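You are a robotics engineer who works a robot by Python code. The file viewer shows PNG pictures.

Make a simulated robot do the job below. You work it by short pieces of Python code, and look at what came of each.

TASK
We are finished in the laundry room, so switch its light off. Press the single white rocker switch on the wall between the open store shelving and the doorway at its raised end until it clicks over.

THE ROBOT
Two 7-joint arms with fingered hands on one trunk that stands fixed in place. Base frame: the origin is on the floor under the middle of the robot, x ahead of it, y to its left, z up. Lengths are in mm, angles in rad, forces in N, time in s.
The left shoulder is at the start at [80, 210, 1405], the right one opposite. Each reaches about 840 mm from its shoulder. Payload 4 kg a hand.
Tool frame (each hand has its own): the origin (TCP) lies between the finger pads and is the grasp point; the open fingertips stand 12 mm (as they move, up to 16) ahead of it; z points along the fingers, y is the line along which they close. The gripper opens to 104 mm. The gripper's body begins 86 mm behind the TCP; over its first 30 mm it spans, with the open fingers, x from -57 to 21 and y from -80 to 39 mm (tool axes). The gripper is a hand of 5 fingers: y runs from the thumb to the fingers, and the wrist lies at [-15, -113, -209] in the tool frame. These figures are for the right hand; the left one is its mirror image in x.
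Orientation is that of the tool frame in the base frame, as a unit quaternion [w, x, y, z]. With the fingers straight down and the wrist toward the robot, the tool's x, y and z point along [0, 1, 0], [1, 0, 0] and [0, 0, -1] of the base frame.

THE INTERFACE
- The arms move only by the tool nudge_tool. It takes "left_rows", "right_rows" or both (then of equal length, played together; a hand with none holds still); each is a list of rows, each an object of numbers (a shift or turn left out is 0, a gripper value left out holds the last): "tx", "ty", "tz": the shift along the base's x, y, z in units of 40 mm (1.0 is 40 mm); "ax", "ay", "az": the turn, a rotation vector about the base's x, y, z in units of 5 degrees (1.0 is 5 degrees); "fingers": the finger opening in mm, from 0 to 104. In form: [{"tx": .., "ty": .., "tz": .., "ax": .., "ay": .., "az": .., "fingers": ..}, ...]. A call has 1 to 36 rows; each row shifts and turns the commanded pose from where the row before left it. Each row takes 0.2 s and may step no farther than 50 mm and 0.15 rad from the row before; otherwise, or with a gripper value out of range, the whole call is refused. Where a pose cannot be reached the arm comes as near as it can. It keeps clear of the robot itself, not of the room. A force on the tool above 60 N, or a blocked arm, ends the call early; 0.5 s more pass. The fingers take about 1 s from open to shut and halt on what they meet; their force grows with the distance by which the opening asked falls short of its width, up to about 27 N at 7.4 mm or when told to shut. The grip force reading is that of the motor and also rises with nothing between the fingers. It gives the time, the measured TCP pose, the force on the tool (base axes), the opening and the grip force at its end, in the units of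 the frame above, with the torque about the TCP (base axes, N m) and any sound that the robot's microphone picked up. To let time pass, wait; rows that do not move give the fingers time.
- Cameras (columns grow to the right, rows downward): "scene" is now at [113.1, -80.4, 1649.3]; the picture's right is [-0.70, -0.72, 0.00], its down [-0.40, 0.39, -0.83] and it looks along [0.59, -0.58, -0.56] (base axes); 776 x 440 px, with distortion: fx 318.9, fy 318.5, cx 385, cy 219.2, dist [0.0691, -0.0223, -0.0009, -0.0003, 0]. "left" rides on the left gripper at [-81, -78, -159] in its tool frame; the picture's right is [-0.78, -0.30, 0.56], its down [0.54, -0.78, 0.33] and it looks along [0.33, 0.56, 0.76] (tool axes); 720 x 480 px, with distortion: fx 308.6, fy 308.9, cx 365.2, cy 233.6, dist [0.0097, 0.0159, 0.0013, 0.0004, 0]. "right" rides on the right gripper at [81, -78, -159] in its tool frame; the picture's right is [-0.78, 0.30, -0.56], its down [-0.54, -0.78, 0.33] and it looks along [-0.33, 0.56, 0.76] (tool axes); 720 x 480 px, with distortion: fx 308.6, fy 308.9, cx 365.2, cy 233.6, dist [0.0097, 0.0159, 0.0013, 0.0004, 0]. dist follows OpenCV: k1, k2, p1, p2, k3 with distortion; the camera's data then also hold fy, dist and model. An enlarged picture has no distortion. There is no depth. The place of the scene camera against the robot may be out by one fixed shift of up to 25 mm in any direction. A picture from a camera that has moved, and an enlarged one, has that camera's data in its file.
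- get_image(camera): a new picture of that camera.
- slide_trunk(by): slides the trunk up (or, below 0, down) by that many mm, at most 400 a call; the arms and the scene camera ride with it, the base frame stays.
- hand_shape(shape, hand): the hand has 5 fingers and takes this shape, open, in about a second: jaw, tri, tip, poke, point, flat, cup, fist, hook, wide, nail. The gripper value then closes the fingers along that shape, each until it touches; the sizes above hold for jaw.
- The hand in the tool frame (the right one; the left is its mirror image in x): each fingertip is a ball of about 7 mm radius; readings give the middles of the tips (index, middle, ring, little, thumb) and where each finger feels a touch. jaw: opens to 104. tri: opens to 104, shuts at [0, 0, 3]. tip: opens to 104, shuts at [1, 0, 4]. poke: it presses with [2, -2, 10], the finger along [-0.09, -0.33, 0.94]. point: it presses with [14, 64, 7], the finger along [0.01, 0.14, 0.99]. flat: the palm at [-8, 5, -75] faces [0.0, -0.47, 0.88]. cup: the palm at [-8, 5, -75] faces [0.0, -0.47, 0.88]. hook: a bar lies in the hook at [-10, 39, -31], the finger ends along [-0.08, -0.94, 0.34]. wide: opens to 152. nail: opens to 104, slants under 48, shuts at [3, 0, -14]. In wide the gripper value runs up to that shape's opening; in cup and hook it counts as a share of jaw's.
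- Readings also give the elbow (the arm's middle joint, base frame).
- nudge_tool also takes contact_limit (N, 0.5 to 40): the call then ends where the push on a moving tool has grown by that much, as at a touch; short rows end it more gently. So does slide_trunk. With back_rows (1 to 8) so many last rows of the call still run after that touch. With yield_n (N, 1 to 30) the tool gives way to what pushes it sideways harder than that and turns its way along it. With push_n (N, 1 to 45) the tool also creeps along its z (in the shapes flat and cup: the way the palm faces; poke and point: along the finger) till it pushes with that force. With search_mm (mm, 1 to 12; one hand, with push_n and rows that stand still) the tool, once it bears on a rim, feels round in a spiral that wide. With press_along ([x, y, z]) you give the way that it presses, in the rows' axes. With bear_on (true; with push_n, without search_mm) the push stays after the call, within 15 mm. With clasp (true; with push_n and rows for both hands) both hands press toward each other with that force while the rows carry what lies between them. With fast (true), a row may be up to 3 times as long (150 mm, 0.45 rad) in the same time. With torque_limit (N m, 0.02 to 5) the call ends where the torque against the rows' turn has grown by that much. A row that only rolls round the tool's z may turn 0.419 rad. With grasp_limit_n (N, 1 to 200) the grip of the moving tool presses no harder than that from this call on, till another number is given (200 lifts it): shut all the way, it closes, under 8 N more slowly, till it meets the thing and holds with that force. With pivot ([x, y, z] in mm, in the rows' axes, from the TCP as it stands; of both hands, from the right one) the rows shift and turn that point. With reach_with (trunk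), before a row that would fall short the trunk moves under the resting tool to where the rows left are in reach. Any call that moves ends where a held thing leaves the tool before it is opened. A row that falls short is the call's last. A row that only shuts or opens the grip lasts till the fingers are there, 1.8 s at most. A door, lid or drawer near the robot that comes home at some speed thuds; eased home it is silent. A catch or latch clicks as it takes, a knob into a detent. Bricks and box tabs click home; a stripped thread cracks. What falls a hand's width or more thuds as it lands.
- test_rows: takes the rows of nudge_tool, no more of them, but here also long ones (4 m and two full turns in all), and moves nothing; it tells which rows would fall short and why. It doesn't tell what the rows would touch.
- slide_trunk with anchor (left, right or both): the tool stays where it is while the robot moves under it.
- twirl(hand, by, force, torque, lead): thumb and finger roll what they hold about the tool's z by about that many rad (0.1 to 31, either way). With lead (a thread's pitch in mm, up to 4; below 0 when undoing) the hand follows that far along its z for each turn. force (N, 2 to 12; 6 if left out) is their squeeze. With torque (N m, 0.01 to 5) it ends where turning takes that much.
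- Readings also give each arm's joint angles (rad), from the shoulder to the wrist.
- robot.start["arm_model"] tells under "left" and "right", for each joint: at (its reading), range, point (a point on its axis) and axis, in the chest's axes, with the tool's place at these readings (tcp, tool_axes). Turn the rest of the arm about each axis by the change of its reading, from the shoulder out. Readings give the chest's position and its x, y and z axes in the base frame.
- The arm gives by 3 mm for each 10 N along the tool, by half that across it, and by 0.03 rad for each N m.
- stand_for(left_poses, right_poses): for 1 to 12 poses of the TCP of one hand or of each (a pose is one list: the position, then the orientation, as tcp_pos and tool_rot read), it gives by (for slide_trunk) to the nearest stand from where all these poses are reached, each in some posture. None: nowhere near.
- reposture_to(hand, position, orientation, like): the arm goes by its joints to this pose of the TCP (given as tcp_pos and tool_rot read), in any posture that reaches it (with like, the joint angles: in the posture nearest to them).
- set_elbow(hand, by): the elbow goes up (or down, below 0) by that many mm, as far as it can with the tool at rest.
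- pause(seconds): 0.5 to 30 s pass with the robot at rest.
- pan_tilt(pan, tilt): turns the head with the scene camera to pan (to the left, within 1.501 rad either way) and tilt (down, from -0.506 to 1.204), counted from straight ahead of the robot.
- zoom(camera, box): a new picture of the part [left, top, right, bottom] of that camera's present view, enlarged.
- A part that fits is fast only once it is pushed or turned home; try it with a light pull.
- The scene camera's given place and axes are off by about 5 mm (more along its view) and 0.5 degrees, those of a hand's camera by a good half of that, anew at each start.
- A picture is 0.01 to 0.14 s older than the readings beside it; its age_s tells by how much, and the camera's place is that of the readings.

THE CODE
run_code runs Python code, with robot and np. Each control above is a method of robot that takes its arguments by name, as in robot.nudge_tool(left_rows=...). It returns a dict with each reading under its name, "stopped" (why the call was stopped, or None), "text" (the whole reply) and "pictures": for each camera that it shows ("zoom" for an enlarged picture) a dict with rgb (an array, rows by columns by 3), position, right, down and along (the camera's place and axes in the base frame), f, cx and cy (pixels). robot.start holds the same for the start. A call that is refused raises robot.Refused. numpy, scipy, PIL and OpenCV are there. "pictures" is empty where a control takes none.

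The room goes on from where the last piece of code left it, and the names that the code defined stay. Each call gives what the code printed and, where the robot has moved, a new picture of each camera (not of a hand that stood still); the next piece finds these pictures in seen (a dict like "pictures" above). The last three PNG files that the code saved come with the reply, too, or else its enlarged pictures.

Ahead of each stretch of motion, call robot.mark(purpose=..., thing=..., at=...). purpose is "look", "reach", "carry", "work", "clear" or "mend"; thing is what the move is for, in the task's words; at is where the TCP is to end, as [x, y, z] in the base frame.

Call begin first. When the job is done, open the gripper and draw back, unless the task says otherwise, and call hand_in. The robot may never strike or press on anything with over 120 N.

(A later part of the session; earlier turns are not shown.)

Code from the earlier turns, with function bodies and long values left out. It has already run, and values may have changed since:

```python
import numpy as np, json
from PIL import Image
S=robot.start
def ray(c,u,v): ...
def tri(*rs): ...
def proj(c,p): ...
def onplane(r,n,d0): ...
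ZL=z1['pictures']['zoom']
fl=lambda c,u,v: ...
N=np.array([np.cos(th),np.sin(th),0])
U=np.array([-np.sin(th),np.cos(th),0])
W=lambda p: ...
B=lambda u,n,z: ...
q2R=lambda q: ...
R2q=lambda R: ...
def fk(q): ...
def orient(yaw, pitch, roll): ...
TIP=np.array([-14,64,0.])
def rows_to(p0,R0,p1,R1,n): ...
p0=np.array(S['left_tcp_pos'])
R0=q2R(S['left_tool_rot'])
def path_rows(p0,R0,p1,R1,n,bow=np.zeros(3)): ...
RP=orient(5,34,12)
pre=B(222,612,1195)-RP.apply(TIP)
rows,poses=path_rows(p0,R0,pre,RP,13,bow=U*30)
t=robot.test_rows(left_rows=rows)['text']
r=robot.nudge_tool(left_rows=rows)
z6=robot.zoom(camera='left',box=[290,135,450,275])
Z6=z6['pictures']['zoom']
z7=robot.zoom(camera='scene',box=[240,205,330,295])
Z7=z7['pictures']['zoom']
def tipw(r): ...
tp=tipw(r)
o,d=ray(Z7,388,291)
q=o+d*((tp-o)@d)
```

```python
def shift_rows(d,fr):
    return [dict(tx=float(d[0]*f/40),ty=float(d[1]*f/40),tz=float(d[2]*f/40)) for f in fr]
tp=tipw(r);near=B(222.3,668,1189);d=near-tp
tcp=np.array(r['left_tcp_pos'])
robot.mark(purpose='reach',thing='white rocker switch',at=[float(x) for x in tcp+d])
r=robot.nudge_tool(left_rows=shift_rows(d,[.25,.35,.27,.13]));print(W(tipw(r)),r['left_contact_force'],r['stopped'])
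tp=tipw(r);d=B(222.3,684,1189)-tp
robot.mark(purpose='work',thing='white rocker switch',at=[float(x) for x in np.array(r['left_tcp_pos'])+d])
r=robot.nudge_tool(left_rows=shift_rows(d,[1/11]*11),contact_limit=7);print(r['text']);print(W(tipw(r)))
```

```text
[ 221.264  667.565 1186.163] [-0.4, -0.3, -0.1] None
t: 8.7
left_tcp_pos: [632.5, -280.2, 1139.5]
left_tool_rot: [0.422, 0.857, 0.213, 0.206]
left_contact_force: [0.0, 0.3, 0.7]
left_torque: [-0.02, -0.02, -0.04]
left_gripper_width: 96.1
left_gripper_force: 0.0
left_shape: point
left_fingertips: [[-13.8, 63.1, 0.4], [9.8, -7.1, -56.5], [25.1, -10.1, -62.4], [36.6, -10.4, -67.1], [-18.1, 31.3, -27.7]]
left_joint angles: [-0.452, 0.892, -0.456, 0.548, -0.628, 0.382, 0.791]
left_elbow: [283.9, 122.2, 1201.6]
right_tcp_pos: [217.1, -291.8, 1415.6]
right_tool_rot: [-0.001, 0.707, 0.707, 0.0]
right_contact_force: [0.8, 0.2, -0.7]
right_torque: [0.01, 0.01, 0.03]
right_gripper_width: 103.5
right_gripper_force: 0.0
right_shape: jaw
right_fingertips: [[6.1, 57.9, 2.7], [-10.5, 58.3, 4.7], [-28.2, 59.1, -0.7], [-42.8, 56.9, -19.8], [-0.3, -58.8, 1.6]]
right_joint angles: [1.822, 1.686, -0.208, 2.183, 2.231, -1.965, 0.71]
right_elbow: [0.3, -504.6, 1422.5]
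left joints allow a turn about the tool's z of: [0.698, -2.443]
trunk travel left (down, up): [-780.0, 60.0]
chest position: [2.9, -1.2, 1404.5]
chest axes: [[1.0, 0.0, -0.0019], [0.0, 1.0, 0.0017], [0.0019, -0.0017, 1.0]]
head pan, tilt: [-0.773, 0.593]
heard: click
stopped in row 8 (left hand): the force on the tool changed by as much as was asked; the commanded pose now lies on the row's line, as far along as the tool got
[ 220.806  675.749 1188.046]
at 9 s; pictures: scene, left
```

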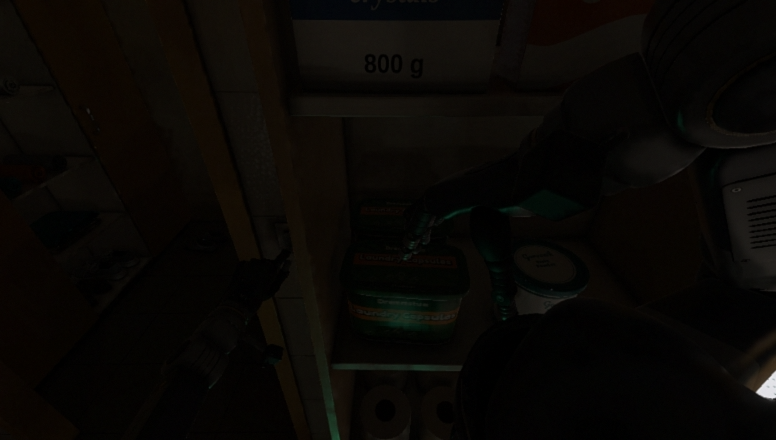

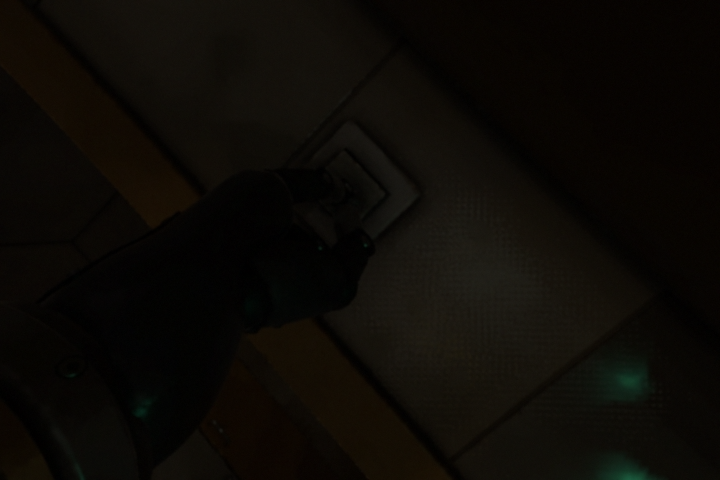

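```python
d=-N*130+U*15
rows=shift_rows(d,[.1,.2,.26,.26,.18])
t=robot.test_rows(left_rows=rows)['text'];print(t.split('\n')[0]);assert 'every row is in reach' in t
robot.mark(purpose='clear',thing='white rocker switch',at=[float(x) for x in np.array(r['left_tcp_pos'])+d])
r=robot.nudge_tool(left_rows=rows);print(r['text']);print(W(tipw(r)))
c=robot.get_image(camera='left')['pictures']['left']
u,v=proj(c,B(222,688,1204))
z8=robot.zoom(camera='left',box=[int(u-60),int(v-55),int(u+60),int(v+55)])
im=z8['pictures']['zoom']['rgb'].astype(float)
Image.fromarray(np.clip(im*255/np.percentile(im,99.5),0,255).astype('uint8')).save('after.png')
```

```text
every row is in reach
t: 10.8
left_tcp_pos: [553.0, -176.4, 1139.7]
left_tool_rot: [0.422, 0.858, 0.212, 0.204]
left_contact_force: [0.1, -0.1, -0.2]
left_torque: [-0.02, -0.02, 0.01]
left_gripper_width: 96.1
left_gripper_force: 0.1
left_shape: point
left_fingertips: [[-13.8, 63.1, 0.4], [9.8, -7.1, -56.5], [25.1, -10.1, -62.4], [36.6, -10.4, -67.1], [-18.1, 31.3, -27.7]]
left_joint angles: [0.175, 0.585, -1.066, 1.267, -0.866, 0.19, 1.201]
left_elbow: [231.2, 255.1, 1149.1]
right_tcp_pos: [216.8, -291.4, 1415.7]
right_tool_rot: [-0.001, 0.707, 0.707, 0.0]
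right_contact_force: [0.2, 0.0, 0.5]
right_torque: [-0.01, 0.0, -0.03]
right_gripper_width: 103.5
right_gripper_force: 0.1
right_shape: jaw
right_fingertips: [[6.1, 57.9, 2.7], [-10.5, 58.3, 4.7], [-28.2, 59.1, -0.7], [-42.8, 56.9, -19.8], [-0.3, -58.8, 1.6]]
right_joint angles: [1.822, 1.684, -0.209, 2.183, 2.227, -1.965, 0.707]
right_elbow: [1.7, -499.9, 1421.0]
left joints allow a turn about the tool's z of: [4.887, -5.061]
trunk travel left (down, up): [-780.0, 60.0]
chest position: [2.1, -2.2, 1404.5]
chest axes: [[1.0, 0.0, -0.0015], [0.0, 1.0, 0.0011], [0.0015, -0.0011, 1.0]]
head pan, tilt: [-0.773, 0.593]
[ 237.734  546.11  1188.226]
at 11 s; pictures: scene, left, after.png
```

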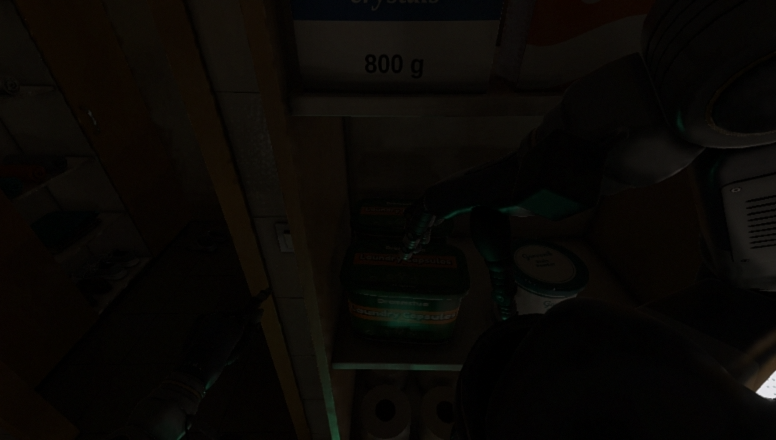

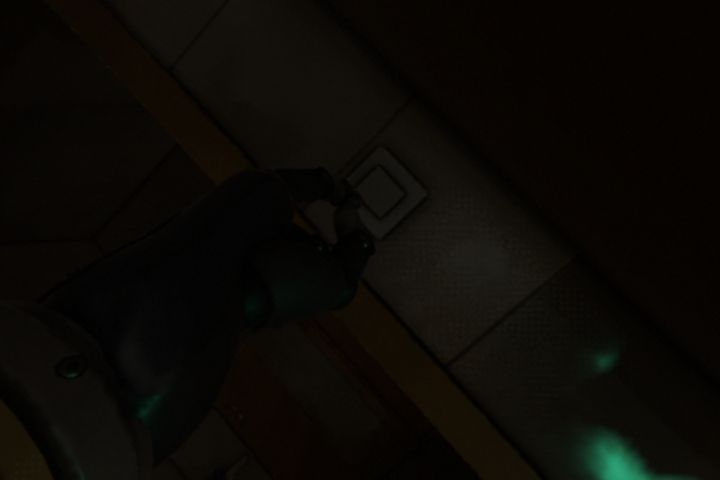

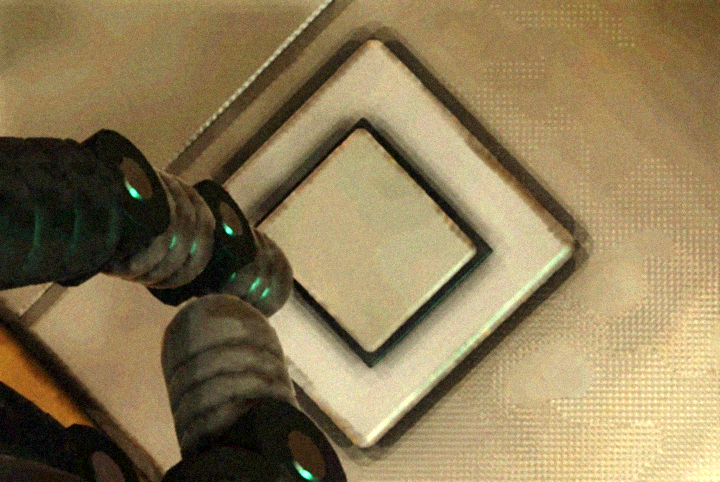

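```python
z9=robot.zoom(camera='scene',box=[240,205,330,295])
im=z9['pictures']['zoom']['rgb'].astype(float)
im=np.clip(im*255/np.percentile(im,99.5),0,255).astype('uint8')
Image.fromarray(np.hstack([Z7['rgb'][40:280,290:480],im[40:280,290:480]])).resize((1140,720),Image.LANCZOS).save('cmp.png')
print(S['pictures']['scene']['rgb'].mean(),robot.get_image(camera='scene')['pictures']['scene']['rgb'].mean())
```

```text
94.4886627225867 7.154741682286786
at 11 s; pictures: cmp.png
```

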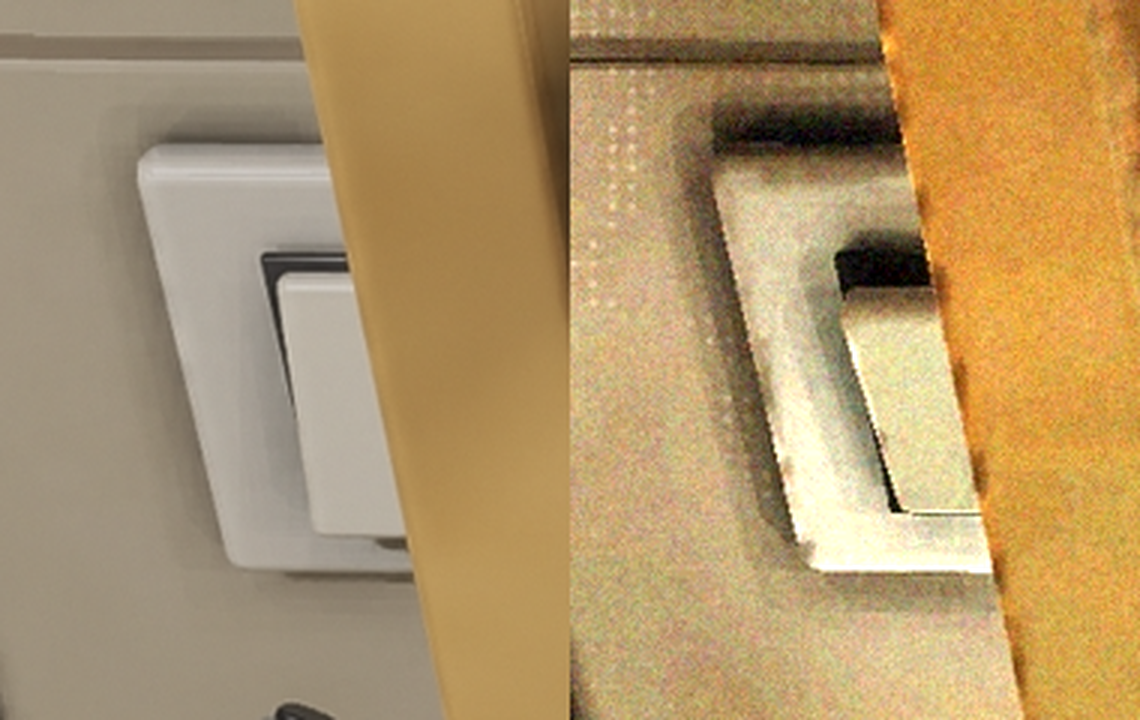

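Request:
hand_in()

```text
Handed in.
```

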